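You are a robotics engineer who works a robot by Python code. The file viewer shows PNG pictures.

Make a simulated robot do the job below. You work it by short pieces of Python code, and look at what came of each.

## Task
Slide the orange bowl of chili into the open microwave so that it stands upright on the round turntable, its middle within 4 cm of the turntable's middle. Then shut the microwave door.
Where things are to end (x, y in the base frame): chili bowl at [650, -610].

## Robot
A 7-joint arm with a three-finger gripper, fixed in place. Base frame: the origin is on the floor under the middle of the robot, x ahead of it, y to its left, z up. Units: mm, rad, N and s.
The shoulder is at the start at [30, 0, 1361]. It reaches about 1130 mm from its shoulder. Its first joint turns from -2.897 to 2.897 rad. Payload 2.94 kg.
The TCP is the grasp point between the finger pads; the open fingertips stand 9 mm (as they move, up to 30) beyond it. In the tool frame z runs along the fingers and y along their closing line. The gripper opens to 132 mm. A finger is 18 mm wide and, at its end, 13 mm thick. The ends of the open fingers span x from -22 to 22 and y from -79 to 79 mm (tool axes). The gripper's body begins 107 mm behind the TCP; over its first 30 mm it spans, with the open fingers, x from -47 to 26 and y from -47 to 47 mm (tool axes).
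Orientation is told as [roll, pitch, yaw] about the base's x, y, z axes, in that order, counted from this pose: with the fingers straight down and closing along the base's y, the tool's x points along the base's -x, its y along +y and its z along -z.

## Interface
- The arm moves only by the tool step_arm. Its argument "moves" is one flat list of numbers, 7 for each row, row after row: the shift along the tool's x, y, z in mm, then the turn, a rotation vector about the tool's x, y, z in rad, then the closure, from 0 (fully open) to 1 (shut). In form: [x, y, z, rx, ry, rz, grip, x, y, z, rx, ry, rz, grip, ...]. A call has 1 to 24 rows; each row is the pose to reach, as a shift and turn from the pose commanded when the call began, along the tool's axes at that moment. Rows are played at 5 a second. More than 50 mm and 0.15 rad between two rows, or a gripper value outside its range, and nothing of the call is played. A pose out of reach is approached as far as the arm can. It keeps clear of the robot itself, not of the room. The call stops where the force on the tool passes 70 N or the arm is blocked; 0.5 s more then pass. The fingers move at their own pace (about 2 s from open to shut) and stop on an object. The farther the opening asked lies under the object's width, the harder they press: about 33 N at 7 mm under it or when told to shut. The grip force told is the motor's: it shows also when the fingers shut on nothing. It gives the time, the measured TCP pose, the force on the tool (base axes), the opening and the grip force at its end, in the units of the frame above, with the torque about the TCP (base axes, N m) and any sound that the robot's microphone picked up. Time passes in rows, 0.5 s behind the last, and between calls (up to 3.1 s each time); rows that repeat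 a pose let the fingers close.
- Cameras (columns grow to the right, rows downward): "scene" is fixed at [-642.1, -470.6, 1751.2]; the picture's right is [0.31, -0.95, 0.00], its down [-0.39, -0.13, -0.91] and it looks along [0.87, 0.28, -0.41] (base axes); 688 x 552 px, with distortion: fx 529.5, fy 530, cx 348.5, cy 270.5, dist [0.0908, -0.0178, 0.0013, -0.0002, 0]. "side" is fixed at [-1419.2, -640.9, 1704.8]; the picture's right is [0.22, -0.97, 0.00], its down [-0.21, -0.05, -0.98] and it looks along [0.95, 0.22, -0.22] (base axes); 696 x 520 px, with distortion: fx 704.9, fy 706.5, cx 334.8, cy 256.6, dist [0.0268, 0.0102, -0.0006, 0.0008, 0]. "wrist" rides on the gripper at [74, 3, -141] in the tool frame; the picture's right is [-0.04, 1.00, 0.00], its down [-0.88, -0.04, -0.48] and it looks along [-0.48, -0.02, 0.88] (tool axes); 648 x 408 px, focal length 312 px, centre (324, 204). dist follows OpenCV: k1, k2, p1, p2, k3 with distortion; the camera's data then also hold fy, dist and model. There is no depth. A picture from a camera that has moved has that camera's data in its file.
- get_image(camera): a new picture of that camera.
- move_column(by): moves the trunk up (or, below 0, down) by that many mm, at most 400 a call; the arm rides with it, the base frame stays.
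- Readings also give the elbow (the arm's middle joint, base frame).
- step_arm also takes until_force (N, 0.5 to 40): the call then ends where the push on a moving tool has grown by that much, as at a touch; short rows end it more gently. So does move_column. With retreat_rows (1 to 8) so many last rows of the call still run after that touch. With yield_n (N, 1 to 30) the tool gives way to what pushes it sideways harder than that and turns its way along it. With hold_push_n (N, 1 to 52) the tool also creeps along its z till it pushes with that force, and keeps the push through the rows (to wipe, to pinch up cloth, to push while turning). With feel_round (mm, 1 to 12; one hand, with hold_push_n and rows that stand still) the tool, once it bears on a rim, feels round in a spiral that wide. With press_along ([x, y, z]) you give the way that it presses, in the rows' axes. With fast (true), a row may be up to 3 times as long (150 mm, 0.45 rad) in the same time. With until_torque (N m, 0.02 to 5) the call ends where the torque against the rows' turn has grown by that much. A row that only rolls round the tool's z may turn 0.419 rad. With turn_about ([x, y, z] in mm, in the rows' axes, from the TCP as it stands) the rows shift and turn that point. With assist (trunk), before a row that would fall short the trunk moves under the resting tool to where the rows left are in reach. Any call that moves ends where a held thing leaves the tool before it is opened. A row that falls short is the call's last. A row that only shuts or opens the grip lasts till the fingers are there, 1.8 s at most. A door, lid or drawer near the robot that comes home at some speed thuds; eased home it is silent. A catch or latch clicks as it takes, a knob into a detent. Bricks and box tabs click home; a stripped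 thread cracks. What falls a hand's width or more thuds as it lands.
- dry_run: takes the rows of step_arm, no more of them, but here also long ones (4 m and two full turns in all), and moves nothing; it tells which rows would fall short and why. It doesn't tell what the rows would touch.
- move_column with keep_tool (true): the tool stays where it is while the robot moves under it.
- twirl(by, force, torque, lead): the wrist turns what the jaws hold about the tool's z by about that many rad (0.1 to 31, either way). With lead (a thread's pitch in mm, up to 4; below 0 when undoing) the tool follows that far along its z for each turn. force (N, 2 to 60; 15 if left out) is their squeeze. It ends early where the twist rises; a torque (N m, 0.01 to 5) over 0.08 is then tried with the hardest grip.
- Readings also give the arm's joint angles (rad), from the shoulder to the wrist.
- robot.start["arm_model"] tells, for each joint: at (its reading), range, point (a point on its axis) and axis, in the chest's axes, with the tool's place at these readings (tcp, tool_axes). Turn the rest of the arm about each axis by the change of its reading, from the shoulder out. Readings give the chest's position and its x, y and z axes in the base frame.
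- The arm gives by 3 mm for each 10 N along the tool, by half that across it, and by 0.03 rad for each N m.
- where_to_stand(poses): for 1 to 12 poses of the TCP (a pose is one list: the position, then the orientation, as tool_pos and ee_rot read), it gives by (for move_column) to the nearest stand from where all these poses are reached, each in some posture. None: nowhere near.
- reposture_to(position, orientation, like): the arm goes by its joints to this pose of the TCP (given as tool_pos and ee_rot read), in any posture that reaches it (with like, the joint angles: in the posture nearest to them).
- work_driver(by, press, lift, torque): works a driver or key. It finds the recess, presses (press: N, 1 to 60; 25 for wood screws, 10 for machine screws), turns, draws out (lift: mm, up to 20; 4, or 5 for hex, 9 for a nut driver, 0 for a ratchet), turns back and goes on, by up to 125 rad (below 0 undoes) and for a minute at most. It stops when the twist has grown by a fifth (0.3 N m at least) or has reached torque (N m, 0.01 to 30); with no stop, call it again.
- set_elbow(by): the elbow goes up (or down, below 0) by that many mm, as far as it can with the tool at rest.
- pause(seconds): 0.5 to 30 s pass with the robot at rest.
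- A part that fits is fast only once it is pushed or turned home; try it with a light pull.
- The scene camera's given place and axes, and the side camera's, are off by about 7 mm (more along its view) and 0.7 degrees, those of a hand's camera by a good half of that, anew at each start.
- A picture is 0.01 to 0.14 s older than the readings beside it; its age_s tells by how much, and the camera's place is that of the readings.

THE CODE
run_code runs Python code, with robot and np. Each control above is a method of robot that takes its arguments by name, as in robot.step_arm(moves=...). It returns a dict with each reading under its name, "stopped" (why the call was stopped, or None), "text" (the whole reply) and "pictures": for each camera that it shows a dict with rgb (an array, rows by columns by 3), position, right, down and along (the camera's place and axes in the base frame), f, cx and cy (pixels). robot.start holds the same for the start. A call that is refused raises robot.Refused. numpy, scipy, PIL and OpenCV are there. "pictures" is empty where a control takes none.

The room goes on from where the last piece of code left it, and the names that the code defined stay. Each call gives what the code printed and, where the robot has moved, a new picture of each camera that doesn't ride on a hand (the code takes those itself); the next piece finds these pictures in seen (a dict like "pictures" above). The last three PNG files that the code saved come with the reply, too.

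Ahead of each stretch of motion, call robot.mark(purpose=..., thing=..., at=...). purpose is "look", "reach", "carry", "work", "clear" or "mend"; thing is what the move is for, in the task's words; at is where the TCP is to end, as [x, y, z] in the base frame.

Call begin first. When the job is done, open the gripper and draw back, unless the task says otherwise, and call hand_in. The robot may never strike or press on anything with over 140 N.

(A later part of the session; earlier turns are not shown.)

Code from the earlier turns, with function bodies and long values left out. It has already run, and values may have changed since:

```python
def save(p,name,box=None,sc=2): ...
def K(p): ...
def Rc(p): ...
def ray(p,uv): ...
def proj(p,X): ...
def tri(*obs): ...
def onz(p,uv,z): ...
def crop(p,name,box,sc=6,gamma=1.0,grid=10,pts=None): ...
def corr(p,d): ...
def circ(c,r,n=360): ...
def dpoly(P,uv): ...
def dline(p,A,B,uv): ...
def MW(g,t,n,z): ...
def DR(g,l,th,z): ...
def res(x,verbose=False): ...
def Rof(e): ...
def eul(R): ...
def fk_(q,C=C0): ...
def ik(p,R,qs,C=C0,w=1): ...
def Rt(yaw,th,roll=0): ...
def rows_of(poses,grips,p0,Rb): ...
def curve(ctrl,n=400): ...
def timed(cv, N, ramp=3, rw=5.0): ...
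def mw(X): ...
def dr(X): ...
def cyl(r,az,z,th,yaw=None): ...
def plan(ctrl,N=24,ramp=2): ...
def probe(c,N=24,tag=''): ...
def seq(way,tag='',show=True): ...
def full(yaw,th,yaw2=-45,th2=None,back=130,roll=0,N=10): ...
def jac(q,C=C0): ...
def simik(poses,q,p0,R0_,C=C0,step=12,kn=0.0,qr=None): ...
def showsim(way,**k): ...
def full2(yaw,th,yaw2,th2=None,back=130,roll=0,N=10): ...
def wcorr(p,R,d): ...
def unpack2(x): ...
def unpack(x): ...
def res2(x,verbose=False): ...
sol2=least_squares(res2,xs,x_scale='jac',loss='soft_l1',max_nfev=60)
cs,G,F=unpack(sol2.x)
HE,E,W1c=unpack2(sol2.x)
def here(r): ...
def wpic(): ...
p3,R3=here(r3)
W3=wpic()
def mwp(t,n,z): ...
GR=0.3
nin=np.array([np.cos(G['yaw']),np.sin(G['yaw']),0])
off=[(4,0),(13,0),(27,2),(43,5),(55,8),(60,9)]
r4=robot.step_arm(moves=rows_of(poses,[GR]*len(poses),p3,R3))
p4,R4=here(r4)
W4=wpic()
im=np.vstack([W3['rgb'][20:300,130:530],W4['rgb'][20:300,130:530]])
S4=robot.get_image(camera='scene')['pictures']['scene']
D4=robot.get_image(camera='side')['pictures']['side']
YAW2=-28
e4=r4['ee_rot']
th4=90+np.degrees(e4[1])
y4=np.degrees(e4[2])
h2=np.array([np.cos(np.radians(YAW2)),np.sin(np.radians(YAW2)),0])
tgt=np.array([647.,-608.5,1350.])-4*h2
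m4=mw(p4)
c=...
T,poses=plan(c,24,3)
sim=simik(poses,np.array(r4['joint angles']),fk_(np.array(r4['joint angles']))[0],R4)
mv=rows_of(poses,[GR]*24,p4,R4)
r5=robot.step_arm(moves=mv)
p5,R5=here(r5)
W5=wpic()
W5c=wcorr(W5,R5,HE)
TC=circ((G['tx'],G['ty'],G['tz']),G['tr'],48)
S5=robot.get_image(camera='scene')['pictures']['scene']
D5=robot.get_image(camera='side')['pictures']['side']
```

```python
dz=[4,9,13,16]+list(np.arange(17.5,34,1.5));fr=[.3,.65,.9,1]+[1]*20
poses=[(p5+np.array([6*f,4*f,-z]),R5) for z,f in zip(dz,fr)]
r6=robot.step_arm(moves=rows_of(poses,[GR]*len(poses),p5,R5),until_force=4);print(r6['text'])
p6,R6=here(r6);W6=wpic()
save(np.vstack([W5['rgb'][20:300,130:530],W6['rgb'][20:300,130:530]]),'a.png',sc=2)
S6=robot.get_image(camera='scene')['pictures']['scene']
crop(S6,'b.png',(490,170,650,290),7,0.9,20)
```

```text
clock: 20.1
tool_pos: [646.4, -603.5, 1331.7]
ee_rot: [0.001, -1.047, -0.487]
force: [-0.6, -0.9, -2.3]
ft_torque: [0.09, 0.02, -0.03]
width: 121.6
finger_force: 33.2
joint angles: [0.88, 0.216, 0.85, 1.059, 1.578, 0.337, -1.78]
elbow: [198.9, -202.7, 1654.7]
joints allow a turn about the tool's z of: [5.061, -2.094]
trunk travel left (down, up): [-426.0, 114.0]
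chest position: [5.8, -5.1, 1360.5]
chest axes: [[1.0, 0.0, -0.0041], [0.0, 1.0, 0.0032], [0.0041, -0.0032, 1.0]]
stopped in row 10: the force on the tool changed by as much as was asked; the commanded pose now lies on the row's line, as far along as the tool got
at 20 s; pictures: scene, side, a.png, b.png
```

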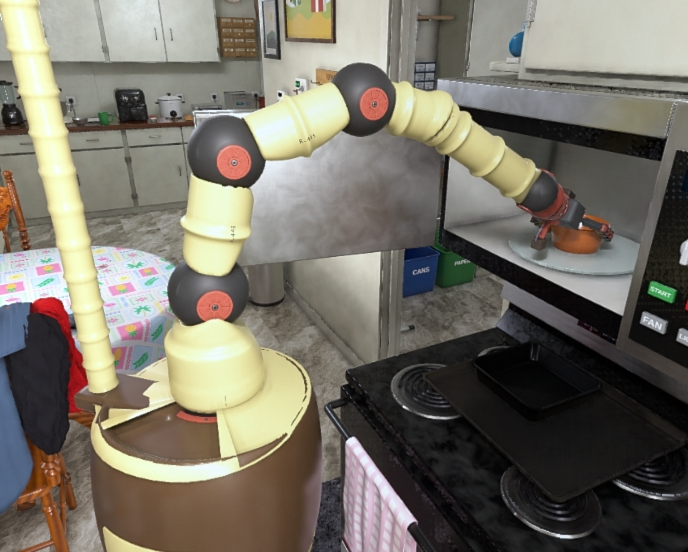

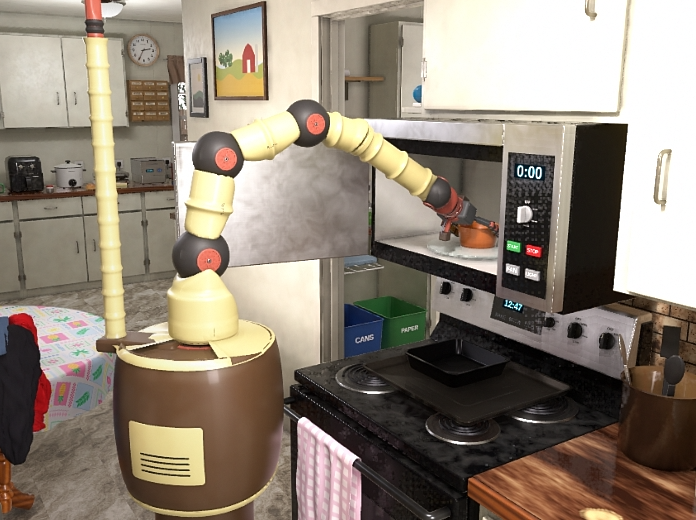

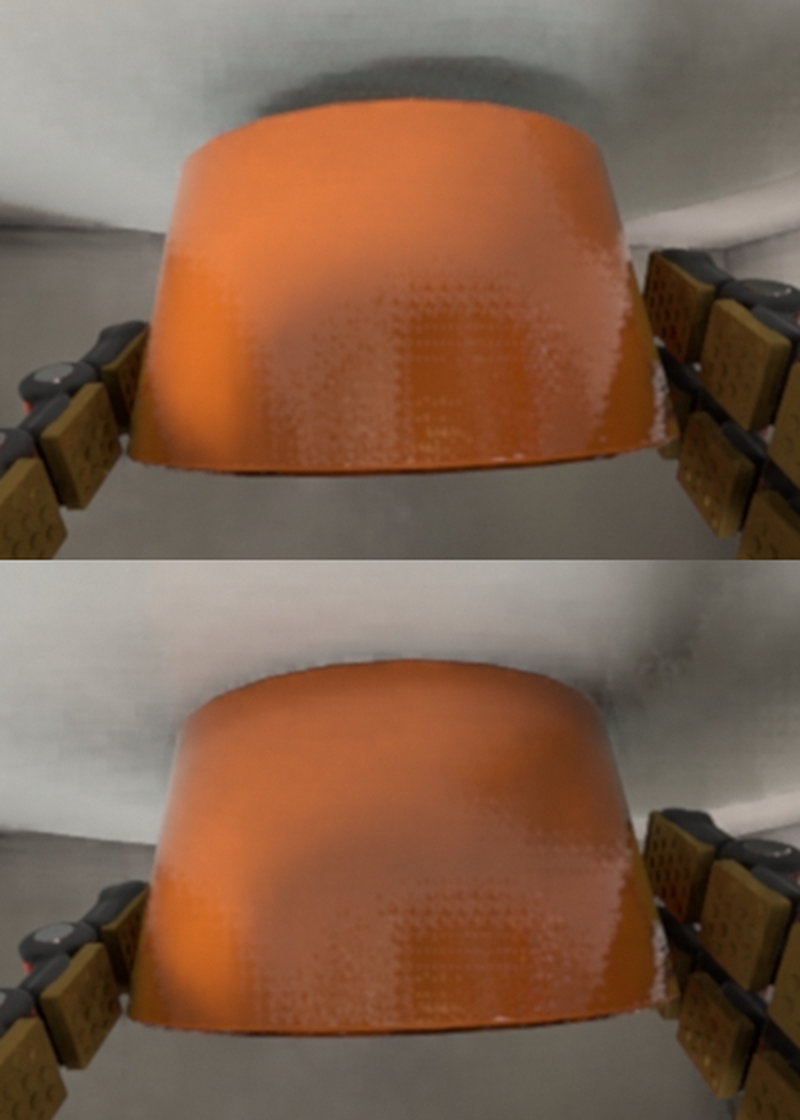

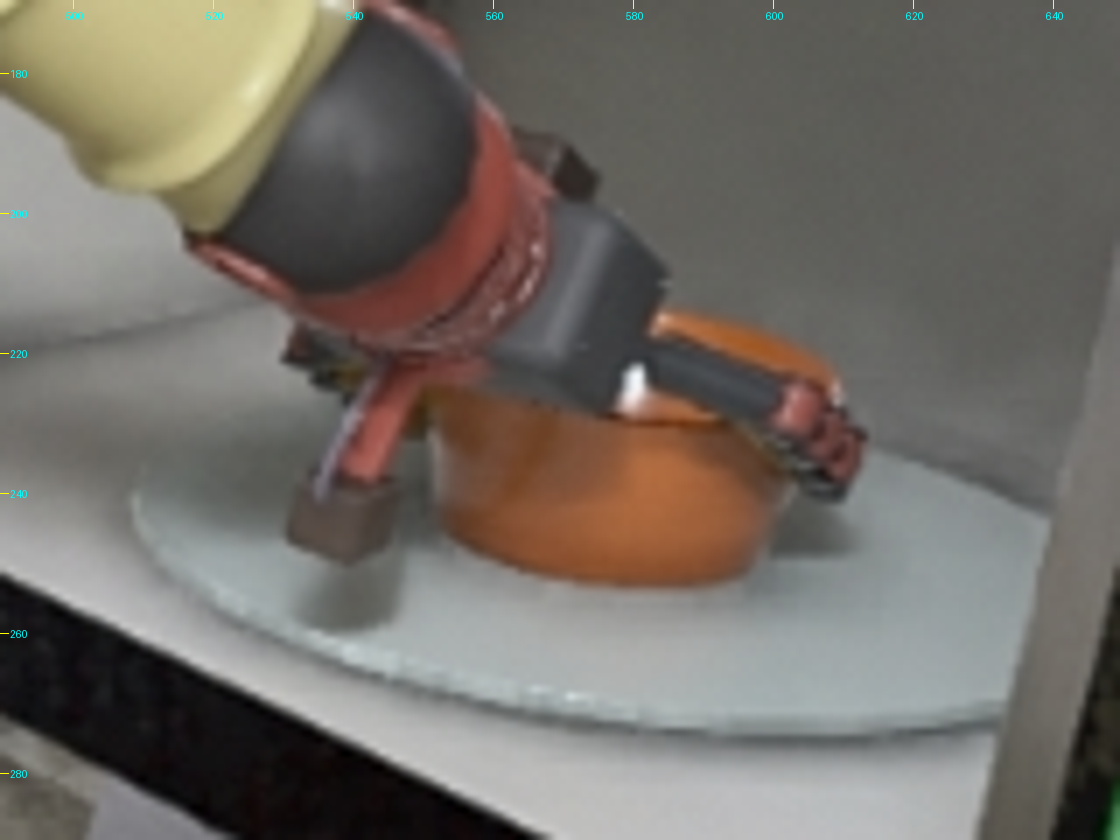

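```python
e6=r6['ee_rot'];th6=90+np.degrees(e6[1]);y6=np.degrees(e6[2]);z6=R6[:,2]
h6=z6*[1,1,0]/np.linalg.norm(z6[:2])
c=[[*p6,y6,th6],[*(p6-50*z6),y6,th6],[*(p6-110*z6),y6,th6],[*(p6-190*h6+[0,0,62]),y6,th6+1],[*(p6-290*h6+[0,0,85]),y6,th6+6]]
T,poses=plan(c,9,(2,1));poses=[(p6,R6)]+poses
print(np.linalg.norm(np.diff(np.vstack([p6,T[:,:3]]),axis=0),axis=1))
for p,R in poses: print(mw(p),'block',mw(p+R@[-58,0,-107]),mw(p+R@[-58,0,-170]),'wrist',mw(p-268*R[:,2]),R6.T@(p-p6))
mv=rows_of(poses,[0]*len(poses),p6,R6)
t=robot.dry_run(moves=mv)['text'];print(t)
if t.startswith('every'):
    robot.mark(purpose='clear',thing='orange bowl of chili',at=[float(v) for v in poses[-1][0]])
    r7=robot.step_arm(moves=mv);print(r7['text'])
    p7,R7=here(r7);W7=wpic();W7c=wcorr(W7,R7,HE)
    crop(W7c,'a.png',(100,40,560,300),3,1.0,20,pts=np.vstack([TC,circ((650,-606,1286.4),48.8,24),circ((650,-606,1349.5),62.3,24)]))
    S7=robot.get_image(camera='scene')['pictures']['scene']
    crop(corr(S7,sol2.x[:6]),'b.png',(490,170,650,290),7,0.9,20,pts=np.vstack([circ((650,-606,1286.4),48.8,24),circ((650,-606,1349.5),62.3,24)]))
```

```text
[13.5 27.1 40.6 40.6 40.6 40.6 40.6 40.6 20.3]
[ 269.   176.1 1331.7] block [ 287.8  115.3 1435.4] [ 303.9   63.2 1467. ] wrist [ 337.5  -45.6 1465.7] [0. 0. 0.]
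[ 272.5  164.9 1338.5] block [ 291.2  104.1 1442.2] [ 307.2   51.9 1473.7] wrist [ 340.7  -56.9 1472.5] [  0.   -0.  -13.5]
[ 279.4  142.3 1351.8] block [ 298.2   81.5 1455.5] [ 314.2   29.4 1487. ] wrist [ 347.7  -79.5 1485.9] [  0.3  -0.  -40.6]
[ 290.2  107.5 1369.6] block [ 308.9   46.8 1473.5] [ 324.9   -5.3 1505. ] wrist [ 358.4 -114.2 1504. ] [  3.1  -0.  -81.2]
[ 301.6   70.6 1382.1] block [ 320.2   10.2 1486.1] [ 336.2  -41.8 1517.9] wrist [ 369.7 -150.6 1517.2] [  11.6   -0.  -120.8]
[ 313.4   32.4 1389.7] block [ 331.7  -27.  1494.3] [ 347.6  -78.8 1526.5] wrist [ 381.1 -187.6 1526.9] [  25.    -0.  -159.2]
[ 325.2   -5.9 1396.5] block [ 343.   -63.5 1502.2] [ 358.7 -114.7 1535.4] wrist [ 392.2 -223.5 1537.8] [  39.2   -0.  -197.3]
[ 337.   -44.  1403.9] block [ 354.   -99.1 1511.1] [ 369.5 -149.4 1545.7] wrist [ 402.9 -258.2 1551. ] [  52.7   -0.  -235.6]
[ 348.8  -82.  1412.2] block [ 364.7 -133.9 1521.2] [ 379.9 -183.2 1557.3] wrist [ 413.3 -291.7 1566.1] [  65.4   -0.  -274.2]
[ 354.6 -101.  1416.7] block [ 370.1 -151.1 1526.5] [ 385.  -199.8 1563.6] wrist [ 418.4 -308.2 1574.3] [  71.4   -0.  -293.6]
every row is in reach
clock: 23.1
tool_pos: [391.5, -465.8, 1414.2]
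ee_rot: [0.007, -0.944, -0.497]
force: [0.3, 0.2, 0.4]
ft_torque: [0.05, 0.01, 0.01]
width: 131.8
finger_force: 0.1
joint angles: [1.143, -0.457, 0.848, 1.731, 1.257, 0.545, -1.625]
elbow: [39.2, -22.4, 1753.7]
joints allow a turn about the tool's z of: [4.887, -0.524]
trunk travel left (down, up): [-426.0, 114.0]
chest position: [2.6, -2.0, 1360.8]
chest axes: [[1.0, 0.0, -0.0019], [0.0, 1.0, 0.0012], [0.0019, -0.0012, 1.0]]
at 23 s; pictures: scene, side, a.png, b.png
```

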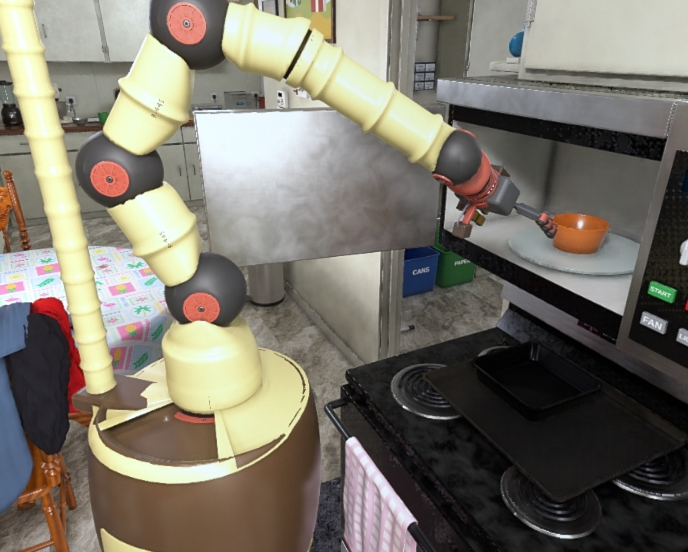

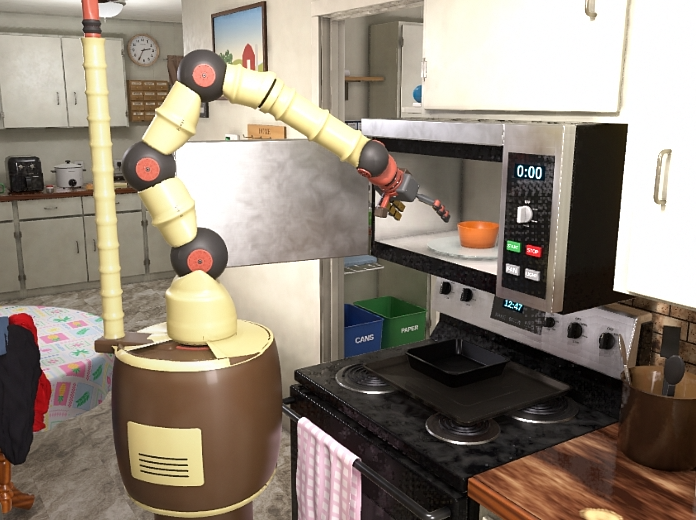

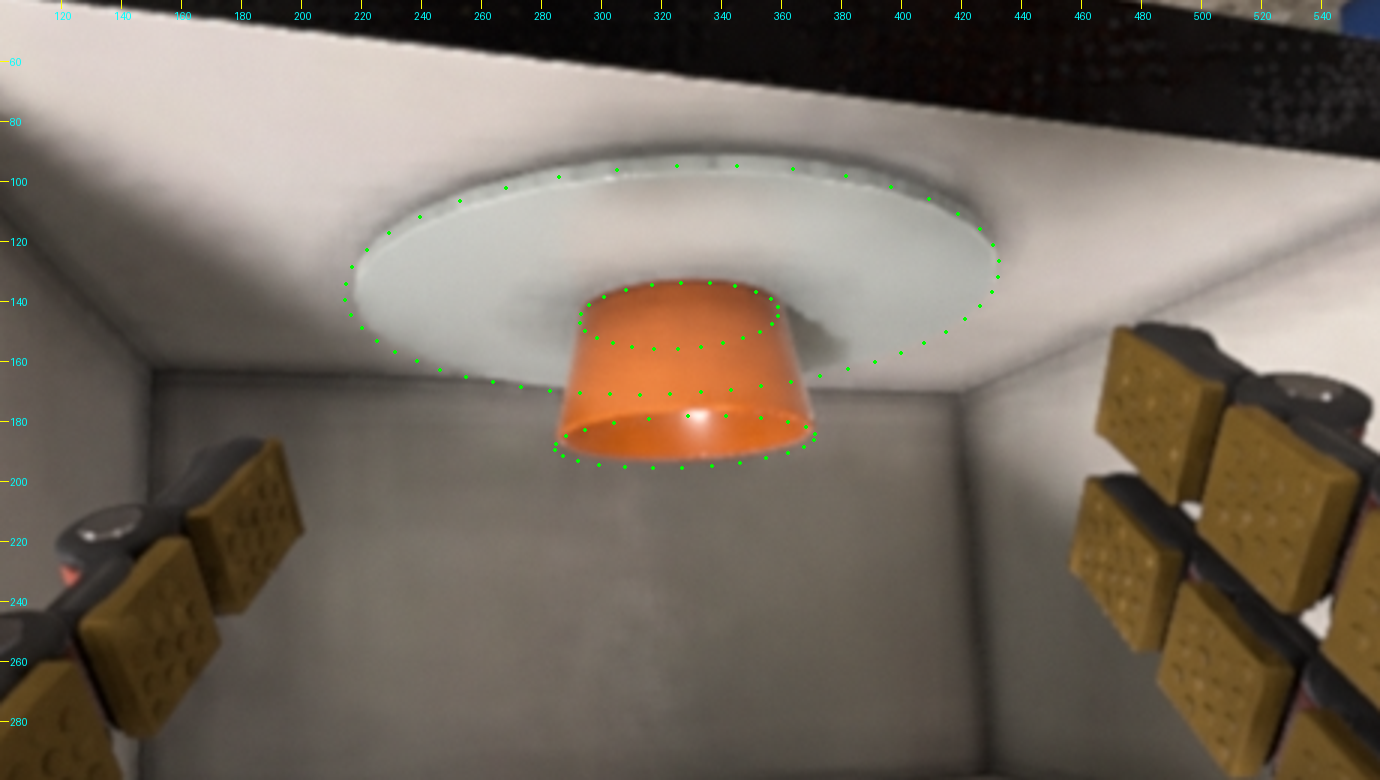

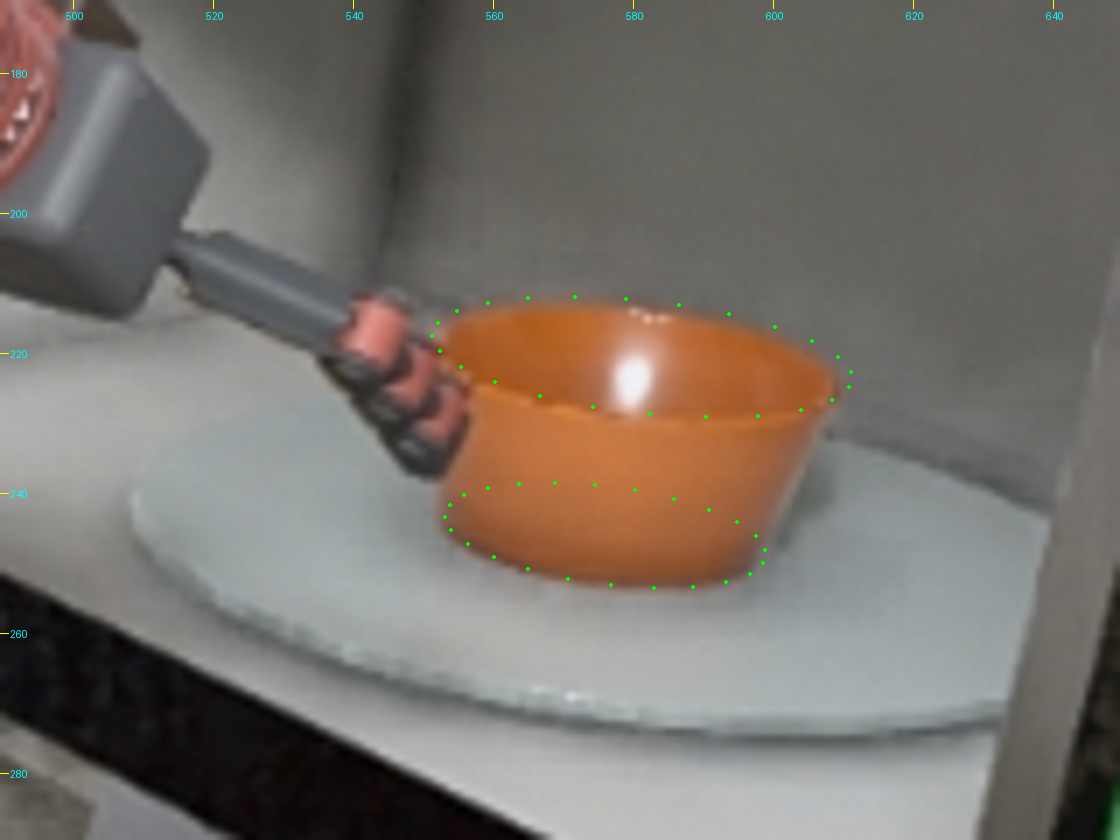

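```python
H=mwp(-18.3,-31.1,0)[:2];A0=G['yaw']-np.pi/2;PHI0=np.degrees((G['da']-A0)%(2*np.pi))-360;print(H,PHI0)
def dvec(phi):
    a=A0-np.radians(phi);u=np.array([np.cos(a),np.sin(a)]);return u,np.array([u[1],-u[0]])   # along the door, outward
PHI0=-PHI0;print(dvec(PHI0),dvec(0))
TIPS=np.array([[22,13,30],[-22,13,30],[9,-13,30],[-9,-13,30],[22,16,0],[-22,16,0],[9,-16,0],[-9,-16,0]],float)
def pushpose(phi,rho,yaw,th,gap=0,ztip=1546):
    u,v=dvec(phi);R=Rt(yaw,th);pts=TIPS@R.T;reach=-(pts[:,:2]@v).min()
    tipc=30*R[:,2]
    xy=H+rho*u+(7+reach+gap)*v-(tipc[:2]@u)*u
    return [*xy,ztip-tipc[2],yaw,th]
RHO=400
def arc(phi): 
    s_=np.clip((55-phi)/45,0,1);s_=s_*s_*(3-2*s_)
    return pushpose(phi,RHO,-45,90-32*s_)
e7=r7['ee_rot'];th7=90+np.degrees(e7[1]);y7=np.degrees(e7[2])
st=np.array(pushpose(PHI0,RHO,-45,90,gap=35));print(st)
u,v=dvec(PHI0)
c=[[*p7,y7,th7],[375,-425,1470,-30,46],[385,-300,1640,-35,72],[440,-80,1690,-41,88],[*(st[:2]-10*v),1700,-45,90],[*(st[:2]+5*v),1640,-45,90],list(st)]
T,poses=plan(c,22,(1,2))
print(np.linalg.norm(np.diff(np.vstack([p7,T[:,:3]]),axis=0),axis=1))
q7_=np.array(r7['joint angles'])
phis=np.linspace(PHI0,0,12)
ap=[arc(f) for f in phis];ap=[(np.array(a[:3]),Rt(*a[3:])) for a in ap]
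sim=simik(poses+ap,q7_,fk_(q7_)[0],R7)
for i,((p,R),(q,e,J)) in enumerate(zip(poses+ap,sim)):
    tip=p+30*R[:,2];extra=''
    if i>=22:
        u_,v_=dvec(phis[i-22]);end=H+580*u_-12*v_;seg=np.linspace(J[1],J[2],10);seg=seg[seg[:,2]<1640]
        extra=f'phi {phis[i-22]:.0f} end-link {np.linalg.norm(seg[:,:2]-end,axis=1).min():.0f}'
    print(p,'tip door',dr(tip),'n',round(mw(tip)[1]),np.round(q*57.3),'J3',np.round(J[2]),'J4',np.round(J[3]),round(e),extra)
gr=list(np.clip(np.linspace(0,1.6,22),0,1))
mv=rows_of(poses,gr,p7,R7);print(robot.dry_run(moves=mv)['text'])
print(robot.dry_run(moves=rows_of(poses[1::2]+ap,[1]*23,p7,R7))['text'])
```

```text
[ 703.1 -253.8] -100.52999858001135
(array([-0.6,  0.8]), array([0.8, 0.6])) (array([-0.7, -0.7]), array([-0.7,  0.7]))
[ 525.7  109.6 1576.   -45.    90. ]
[19.3 38.5 38.5 38.5 38.5 38.5 38.5 38.5 38.5 38.5 38.5 38.5 38.5 38.5 38.5 38.5 38.5 38.3 37.6 38.3 25.7 12.8]
[ 387.7 -454.6 1429.4] tip door [  -5.4 -334.1 1410.7] n -90 [ 64. -25.  43. 102.  63.  30. -83.] J3 [ -11.   84. 1565.] J4 [  37.  -13. 1765.] 0 
[ 383.  -431.8 1460. ] tip door [  17.5 -326.1 1439.3] n -111 [ 61. -23.  32. 106.  46.  32. -64.] J3 [ -11.   75. 1568.] J4 [  26.    7. 1782.] 0 
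[ 381.1 -408.1 1490.3] tip door [  39.7 -315.4 1467.8] n -131 [ 58. -22.  25. 106.  30.  37. -46.] J3 [ -14.   70. 1569.] J4 [  15.   23. 1790.] 0 
[ 381.2 -383.5 1520. ] tip door [  61.6 -302.4 1495.8] n -150 [ 54. -21.  21. 104.  19.  44. -33.] J3 [ -17.   65. 1570.] J4 [   6.   33. 1794.] 0 
[ 383.  -357.7 1548.5] tip door [  83.6 -287.4 1523. ] n -169 [ 50. -20.  17. 101.  12.  52. -23.] J3 [ -20.   60. 1571.] J4 [  -0.   37. 1797.] 0 
[ 386.1 -330.5 1575.6] tip door [ 106.1 -270.5 1548.9] n -188 [ 46. -19.  15.  98.   7.  60. -14.] J3 [ -21.   52. 1573.] J4 [  -4.   35. 1799.] 0 
[ 390.5 -301.5 1600.5] tip door [ 129.3 -251.4 1572.9] n -207 [ 41. -17.  12.  95.   3.  68.  -7.] J3 [ -20.   44. 1575.] J4 [  -4.   30. 1801.] 0 
[ 396.1 -270.3 1622.4] tip door [ 153.7 -230.1 1594. ] n -227 [ 37. -16.  10.  91.   0.  76.  -1.] J3 [ -18.   36. 1577.] J4 [  -2.   24. 1803.] 0 
[ 402.8 -237.2 1640.8] tip door [ 178.9 -206.5 1611.8] n -247 [ 32. -14.   9.  88.  -1.  82.   5.] J3 [ -15.   28. 1579.] J4 [   3.   17. 1805.] 0 
[ 410.8 -202.5 1655.5] tip door [ 204.5 -181.  1626.2] n -268 [ 27. -12.   7.  85.  -2.  88.  11.] J3 [ -11.   21. 1580.] J4 [  10.   10. 1807.] 0 
[ 419.8 -166.9 1667. ] tip door [ 230.1 -153.9 1637.3] n -288 [ 22. -10.   6.  82.  -3.  93.  17.] J3 [  -6.   14. 1582.] J4 [  19.    4. 1808.] 0 
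[ 429.9 -130.7 1675.6] tip door [ 255.4 -125.5 1645.8] n -308 [16. -8.  5. 80. -3. 97. 23.] J3 [  -0.    9. 1583.] J4 [  29.    0. 1808.] 0 
[ 441.   -94.4 1682.1] tip door [ 280.   -96.1 1652.2] n -327 [ 11.  -6.   5.  77.  -2. 100.  28.] J3 [   7.    5. 1584.] J4 [  42.   -2. 1809.] 0 
[ 453.2  -58.2 1687.1] tip door [ 303.7  -65.8 1657.2] n -344 [  7.  -4.   4.  75.  -2. 102.  34.] J3 [  15.    2. 1585.] J4 [  56.   -3. 1808.] 0 
[ 466.3  -22.2 1690.7] tip door [ 326.5  -34.8 1660.7] n -361 [  2.  -2.   4.  72.  -1. 104.  40.] J3 [  24.    0. 1585.] J4 [  73.   -2. 1807.] 0 
[ 480.4   13.6 1692.1] tip door [ 348.5   -3.  1662.1] n -377 [ -2.   1.   3.  70.  -1. 105.  45.] J3 [  34.    0. 1585.] J4 [  92.    2. 1805.] 0 
[ 495.4   49.  1689.9] tip door [ 369.5   29.3 1659.9] n -392 [ -6.   4.   3.  67.  -1. 106.  50.] J3 [  45.    2. 1585.] J4 [ 111.    9. 1802.] 0 
[ 511.2   82.5 1679.9] tip door [ 388.3   61.2 1649.9] n -404 [-10.   6.   3.  65.  -0. 105.  54.] J3 [  54.    4. 1584.] J4 [ 129.   17. 1798.] 0 
[ 523.5  104.7 1652.3] tip door [ 399.8   84.  1622.3] n -412 [-12.   7.   4.  67.  -0. 102.  57.] J3 [  55.    5. 1584.] J4 [ 136.   23. 1795.] 0 
[ 526.9  110.1 1614.5] tip door [ 402.4   89.8 1584.5] n -413 [-12.   5.   7.  72.  -0.  96.  57.] J3 [  47.    4. 1585.] J4 [ 131.   22. 1795.] 0 
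[ 526.4  110.  1588.8] tip door [ 402.6   89.3 1558.8] n -413 [-12.   3.   9.  75.  -0.  93.  58.] J3 [  42.    3. 1585.] J4 [ 126.   21. 1795.] 0 
[ 525.7  109.6 1576. ] tip door [ 402.6   88.5 1546. ] n -414 [-12.   2.  10.  77.  -0.  91.  57.] J3 [  39.    2. 1585.] J4 [ 123.   21. 1795.] 0 
[ 496.9   89.8 1576. ] tip door [ 402.6   53.5 1546. ] n -420 [-11.  -2.  10.  82.  -0.  90.  56.] J3 [  21.   -2. 1585.] J4 [  92.   12. 1801.] 0 phi 101 end-link 399
[ 444.1   51.8 1576. ] tip door [ 401.2  -11.5 1546. ] n -430 [ -7. -10.  11.  90.  -0.  90.  52.] J3 [ -10.   -5. 1582.] J4 [  34.    1. 1805.] 0 phi 91 end-link 308
[ 399.3    7.5 1576. ] tip door [ 390.   -73.5 1546. ] n -431 [ -1. -17.  12.  95.  -0.  90.  46.] J3 [ -34.   -1. 1576.] J4 [ -13.   -1. 1802.] 0 phi 82 end-link 222
[ 362.1  -43.3 1576. ] tip door [ 369.1 -133.  1546. ] n -421 [  7. -21.  11.  99.  -0.  91.  38.] J3 [ -50.   10. 1570.] J4 [ -47.   10. 1798.] 0 phi 73 end-link 156
[ 333.1  -99.8 1576. ] tip door [ 339.  -188.8 1546. ] n -402 [ 18. -23.  11. 101.  -0.  91.  27.] J3 [ -53.   28. 1567.] J4 [ -58.   29. 1795.] 0 phi 64 end-link 143
[ 313.3 -160.6 1576. ] tip door [ 300.1 -239.5 1546. ] n -373 [ 30. -22.  11. 100.  -0.  91.  15.] J3 [ -44.   42. 1568.] J4 [ -45.   43. 1796.] 0 phi 55 end-link 194
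[ 302.1 -224.2 1575.9] tip door [ 252.1 -284.4 1546. ] n -334 [ 39. -21.  12.  99.  -0.  87.   6.] J3 [ -32.   51. 1570.] J4 [ -29.   48. 1798.] 0 phi 46 end-link 275
[ 299.9 -286.6 1575.4] tip door [ 197.7 -320.8 1546. ] n -287 [ 47. -21.  13.  99.   0.  78.  -2.] J3 [ -25.   59. 1570.] J4 [ -20.   54. 1797.] 0 phi 37 end-link 365
[ 307.9 -347.4 1573.9] tip door [ 138.3 -347.7 1546. ] n -233 [ 53. -21.  14.  99.   3.  67.  -9.] J3 [ -18.   64. 1570.] J4 [  -9.   53. 1797.] 0 phi 27 end-link 457
[ 325.9 -404.4 1572.2] tip door [  77.5 -364.4 1546. ] n -177 [ 57. -19.  16.  98.   7.  57. -14.] J3 [  -9.   60. 1573.] J4 [   7.   35. 1799.] 0 phi 18 end-link 549
[ 354.  -458.  1571.4] tip door [  16.2 -371.3 1546. ] n -118 [ 58. -13.  16.  92.   9.  53. -16.] J3 [   4.   41. 1580.] J4 [  34.   -6. 1800.] 0 phi 9 end-link 639
[ 390.8 -507.3 1571.4] tip door [ -45.3 -368.8 1546. ] n -57 [ 57.  -4.  15.  84.   8.  54. -15.] J3 [  22.   13. 1585.] J4 [  67.  -57. 1796.] 0 phi 0 end-link 725
every row is in reach
every row is in reach
at 23 s; pictures: scene, side
```

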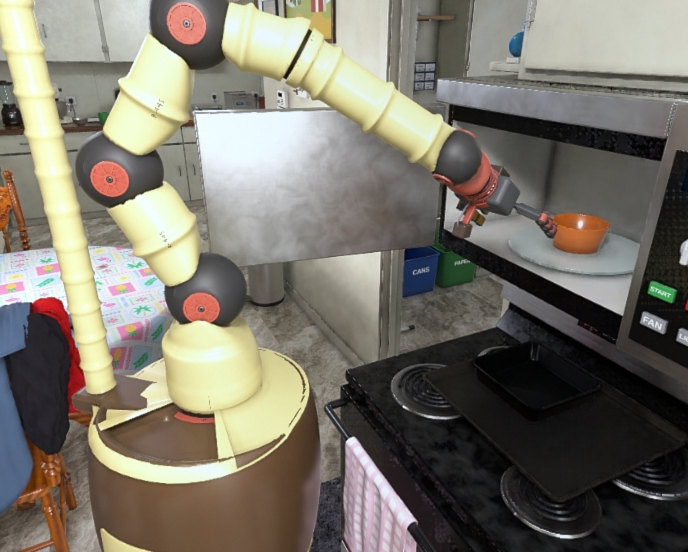

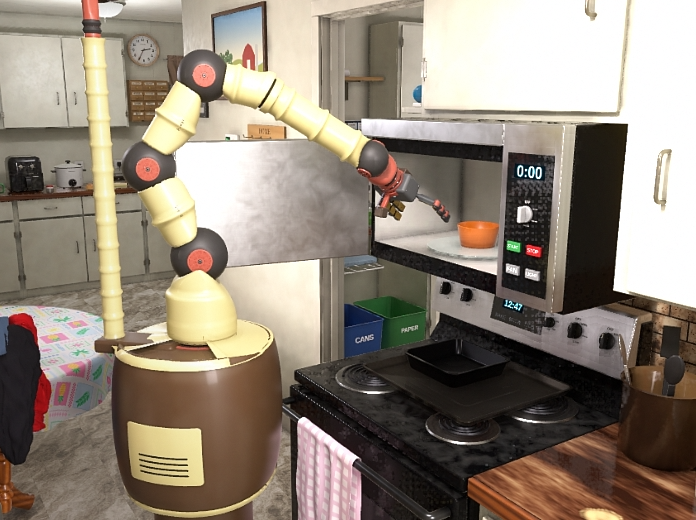

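```python
c=[[*p7,y7,th7],[375,-425,1470,-30,46],[385,-300,1630,-35,72],[440,-80,1672,-41,88],[*(st[:2]-12*v),1680,-45,90],[*(st[:2]+2*v),1630,-45,90],list(st)]
T,poses=plan(c,21,(1,2))
for p,R in poses[-9:]: print(dr(p+30*R[:,2]))
gr=list(np.clip(np.linspace(0,1.7,21),0,1))
mv=rows_of(poses,gr,p7,R7);t=robot.dry_run(moves=mv)['text'];print(t)
if t.startswith('every'):
    robot.mark(purpose='reach',thing='microwave door',at=[float(x) for x in st[:3]])
    r8=robot.step_arm(moves=mv);print(r8['text'])
    p8,R8=here(r8);W8=wpic();W8c=wcorr(W8,R8,HE)
    ed=np.array([DR(G,l,th,z) for l in range(100,580,25) for th,z in((0,G['dz1']),(G['dth'],G['dz1']),(G['dth'],G['dz0']))])
    crop(W8c,'a.png',(0,0,648,408),2,0.9,40,pts=ed[(ed-W8c['position'])@W8c['along']>30])
```

```text
[ 290.5  -83.2 1637.3]
[ 314.4  -52.2 1641.1]
[ 337.3  -20.3 1643.3]
[ 359.4   12.1 1643.1]
[ 380.1   45.  1638.4]
[ 396.8   75.1 1621. ]
[ 402.2   87.7 1585.1]
[ 402.6   88.8 1559. ]
[ 402.6   88.5 1546. ]
every row is in reach
clock: 27.9
tool_pos: [524.1, 114.3, 1575.2]
ee_rot: [-0.003, 0.001, -0.779]
force: [0.4, -0.8, 1.0]
ft_torque: [0.01, 0.01, 0.02]
width: 0.5
finger_force: 26.8
joint angles: [-0.223, 0.024, 0.173, 1.354, -0.002, 1.592, 1.004]
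elbow: [115.8, 20.9, 1795.7]
joints allow a turn about the tool's z of: [1.92, -4.014]
trunk travel left (down, up): [-426.0, 114.0]
chest position: [5.3, 2.8, 1361.5]
chest axes: [[1.0, 0.0, -0.0038], [0.0, 1.0, -0.0018], [0.0038, 0.0018, 1.0]]
at 28 s; pictures: scene, side, a.png
```

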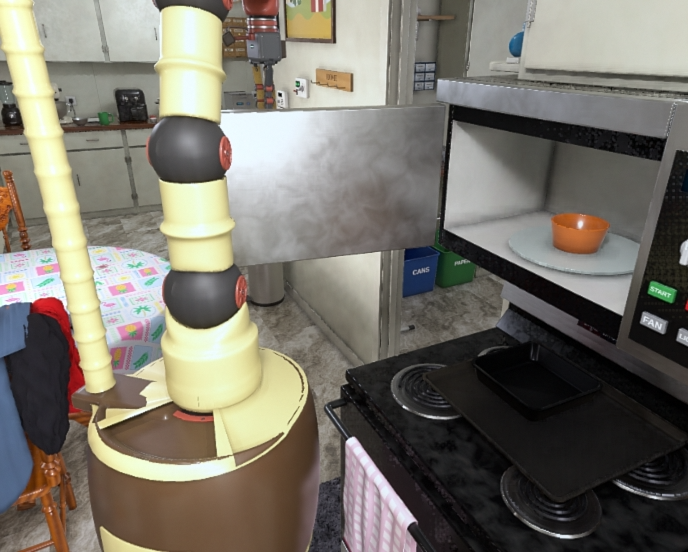

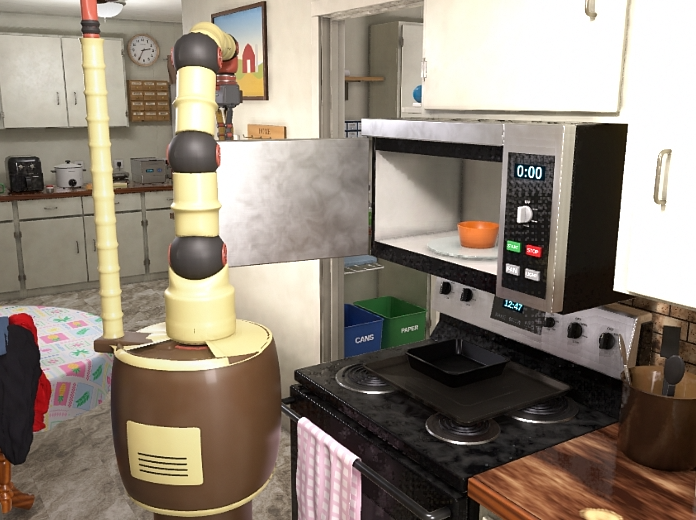

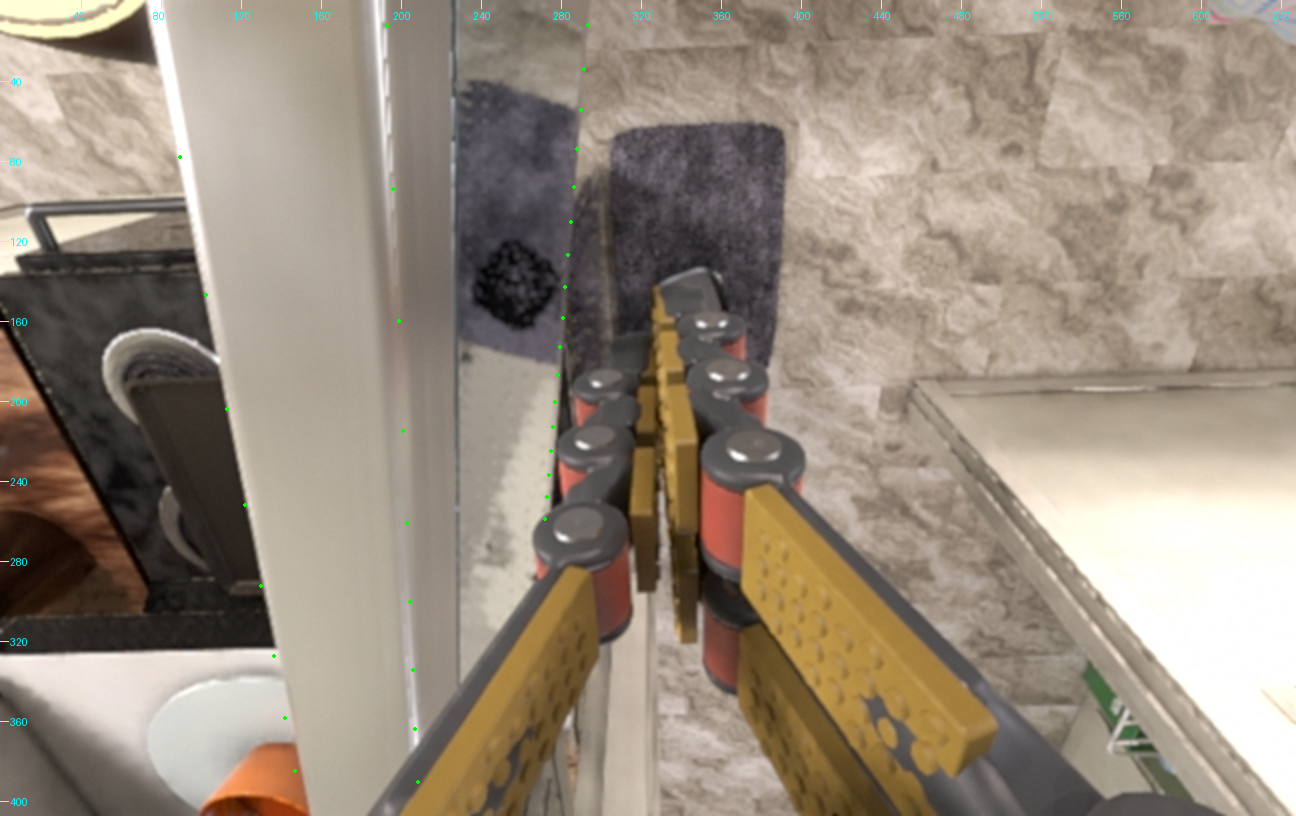

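```python
vel=np.array([14,16,14,18,24,30,36,40,40,40,40,40,40,40,40,38,35,32,28,24,20,16,12,7.])
gap0=38.;Ltot=gap0+np.radians(PHI0-10)*RHO;sv=np.cumsum(vel)/vel.sum()*Ltot
way=[]
for s_ in sv:
    way.append(pushpose(PHI0,RHO,-45,90,gap=gap0-s_) if s_<gap0 else arc(PHI0-np.degrees((s_-gap0)/RHO)))
way=np.array(way);print(np.linalg.norm(np.diff(np.vstack([p8,way[:,:3]]),axis=0),axis=1),way[-1])
poses=[(w[:3],Rt(*w[3:])) for w in way]
mv=rows_of(poses,[1]*24,p8,R8);t=robot.dry_run(moves=mv)['text'];print(t)
if t.startswith('every'):
    robot.mark(purpose='work',thing='microwave door',at=[float(x) for x in arc(0)[:3]])
    r9=robot.step_arm(moves=mv);print(r9['text'])
    p9,R9=here(r9);W9=wpic();save(W9,'a.png',sc=2)
    S9=robot.get_image(camera='scene')['pictures']['scene'];D9=robot.get_image(camera='side')['pictures']['side']
    crop(S9,'b.png',(420,20,688,380),3,0.8,20);crop(D9,'c.png',(345,75,645,325),4,0.8,20)
```

```text
[13.  15.7 13.8 17.9 24.  30.  34.6 38.6 38.8 38.9 39.1 39.3 39.5 39.8 38.7 35.8 33.  30.3 25.4 21.9 18.4 14.9 11.2  6.6] [ 350.9 -453.1 1571.4  -45.    58. ]
every row is in reach
clock: 33.2
tool_pos: [349.7, -456.4, 1573.7]
ee_rot: [-0.002, -0.557, -0.79]
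force: [0.1, 0.3, -0.2]
ft_torque: [0.04, 0.0, -0.02]
width: 0.5
finger_force: 26.6
joint angles: [1.023, -0.243, 0.291, 1.616, 0.152, 0.934, -0.29]
elbow: [28.6, -1.9, 1801.1]
joints allow a turn about the tool's z of: [3.316, -2.618]
trunk travel left (down, up): [-426.0, 114.0]
chest position: [3.2, -2.2, 1361.0]
chest axes: [[1.0, 0.0, -0.0018], [0.0, 1.0, 0.0011], [0.0018, -0.0011, 1.0]]
at 33 s; pictures: scene, side, a.png, b.png, c.png
```

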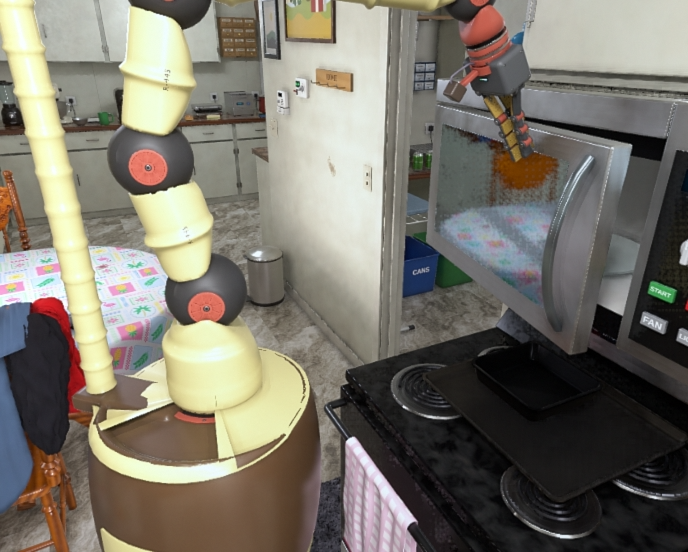

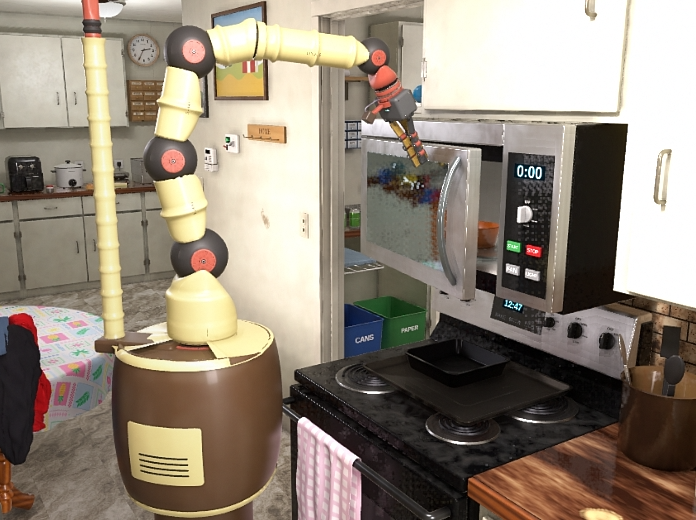

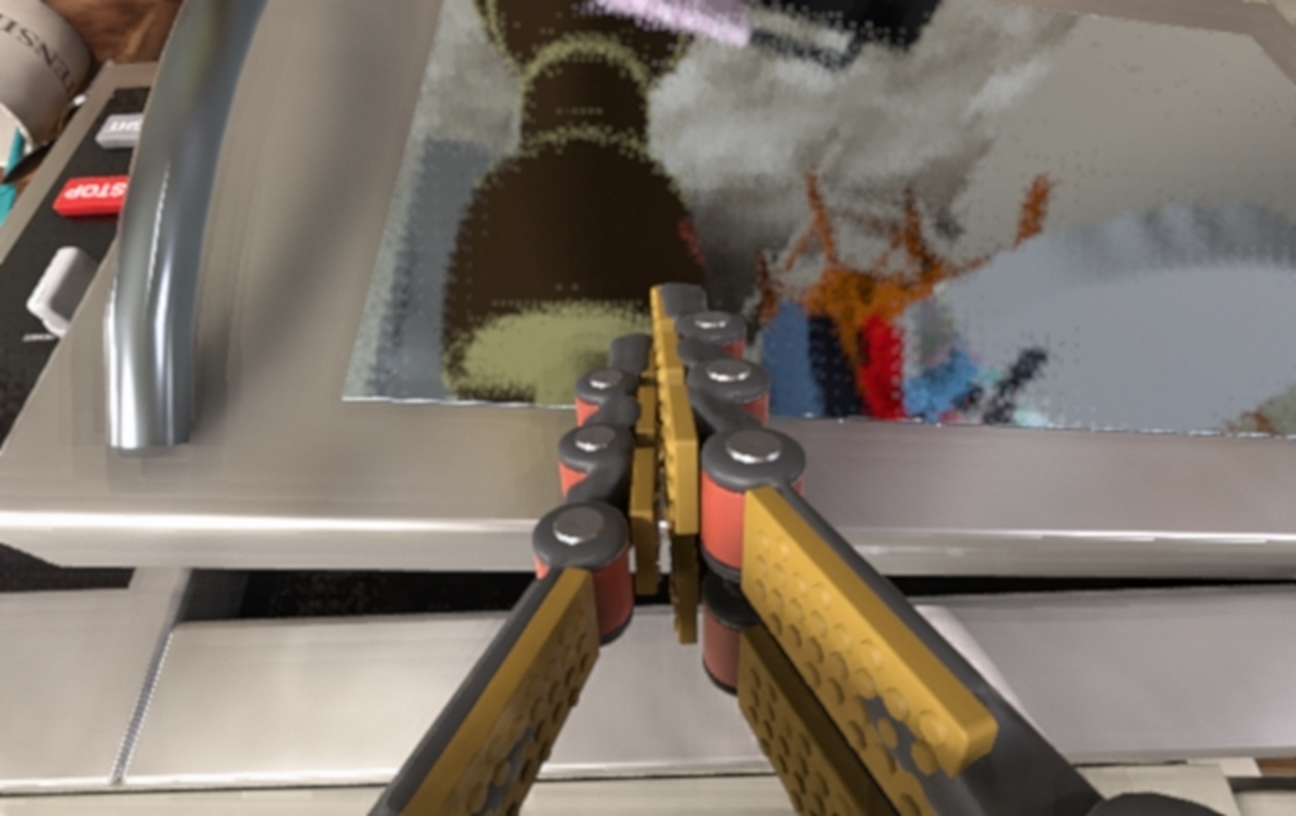

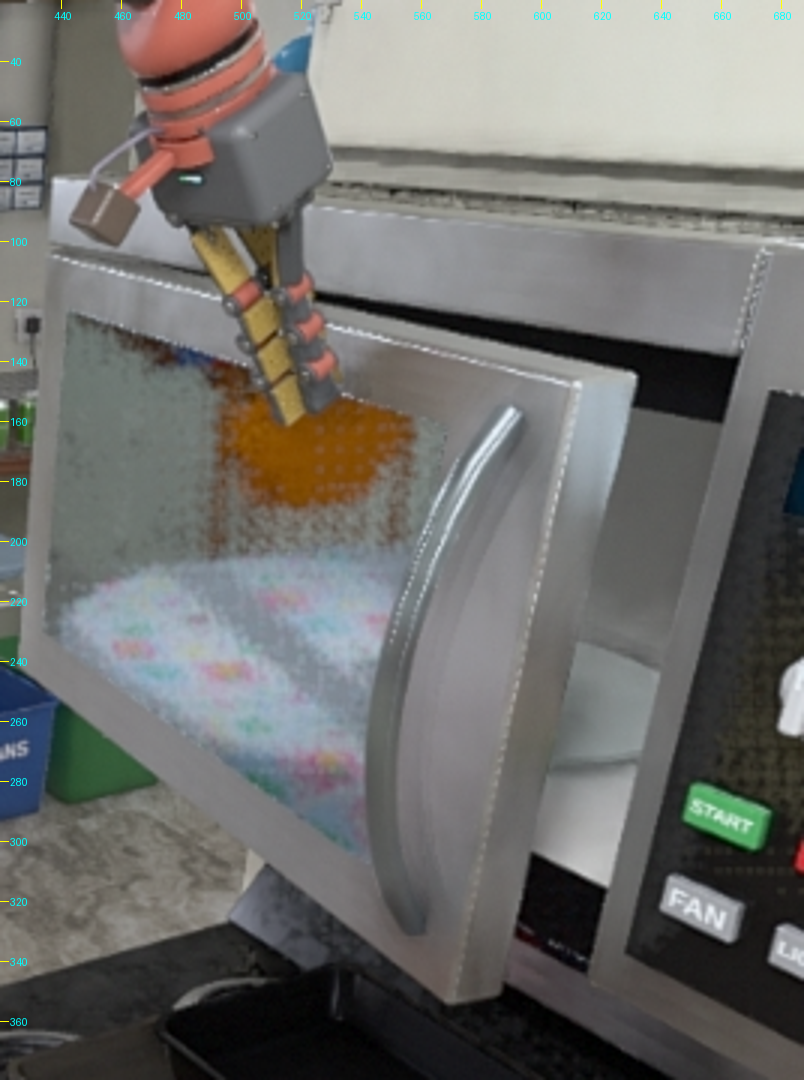

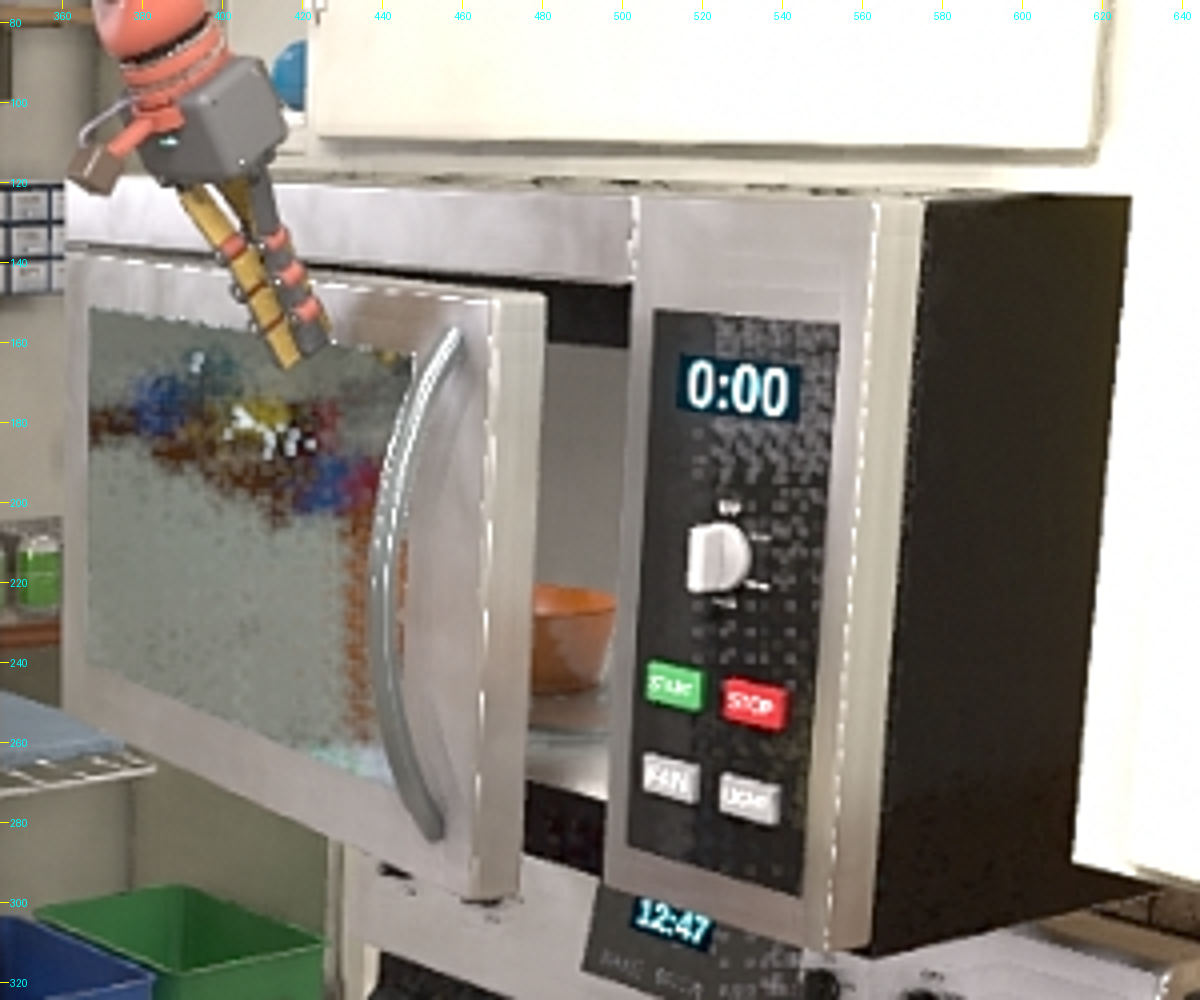

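```python
a0=np.array(arc(10)[:3])
sv=list(np.arange(5,56,5.))+list(np.arange(58,86,2.5))
poses=[(p9+np.array(arc(10-np.degrees(s_/RHO))[:3])-a0,R9) for s_ in sv]
print(len(poses),mw(p9),mw(poses[-1][0]))
r10=robot.step_arm(moves=rows_of(poses,[1]*len(poses),p9,R9),until_force=18);print(r10['text'])
p10,R10=here(r10);print(mw(p10));W10=wpic();save(W10,'a.png',sc=2)
S10=robot.get_image(camera='scene')['pictures']['scene'];D10=robot.get_image(camera='side')['pictures']['side']
crop(S10,'b.png',(420,20,688,380),3,0.8,20);crop(D10,'c.png',(345,75,645,325),4,0.8,20)
```

```text
23 [ 374.8 -137.7 1573.7] [ 385.6  -55.9 1573.7]
clock: 38.3
tool_pos: [388.7, -512.2, 1573.2]
ee_rot: [0.0, -0.543, -0.787]
force: [-7.0, 8.1, 0.5]
ft_torque: [0.05, 0.08, 0.05]
width: 0.5
finger_force: 26.4
joint angles: [1.009, -0.052, 0.265, 1.435, 0.138, 0.967, -0.271]
elbow: [71.1, -67.5, 1792.7]
joints allow a turn about the tool's z of: [3.142, -2.618]
trunk travel left (down, up): [-426.0, 114.0]
chest position: [-0.5, -0.1, 1361.4]
chest axes: [[1.0, 0.0, 0.0], [0.0, 1.0, -0.0005], [0.0, 0.0005, 1.0]]
heard: click
stopped in row 23: the force on the tool changed by as much as was asked; the commanded pose now lies on the row's line, as far along as the tool got
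[ 386.7  -70.7 1573.2]
at 38 s; pictures: scene, side, a.png, b.png, c.png
```

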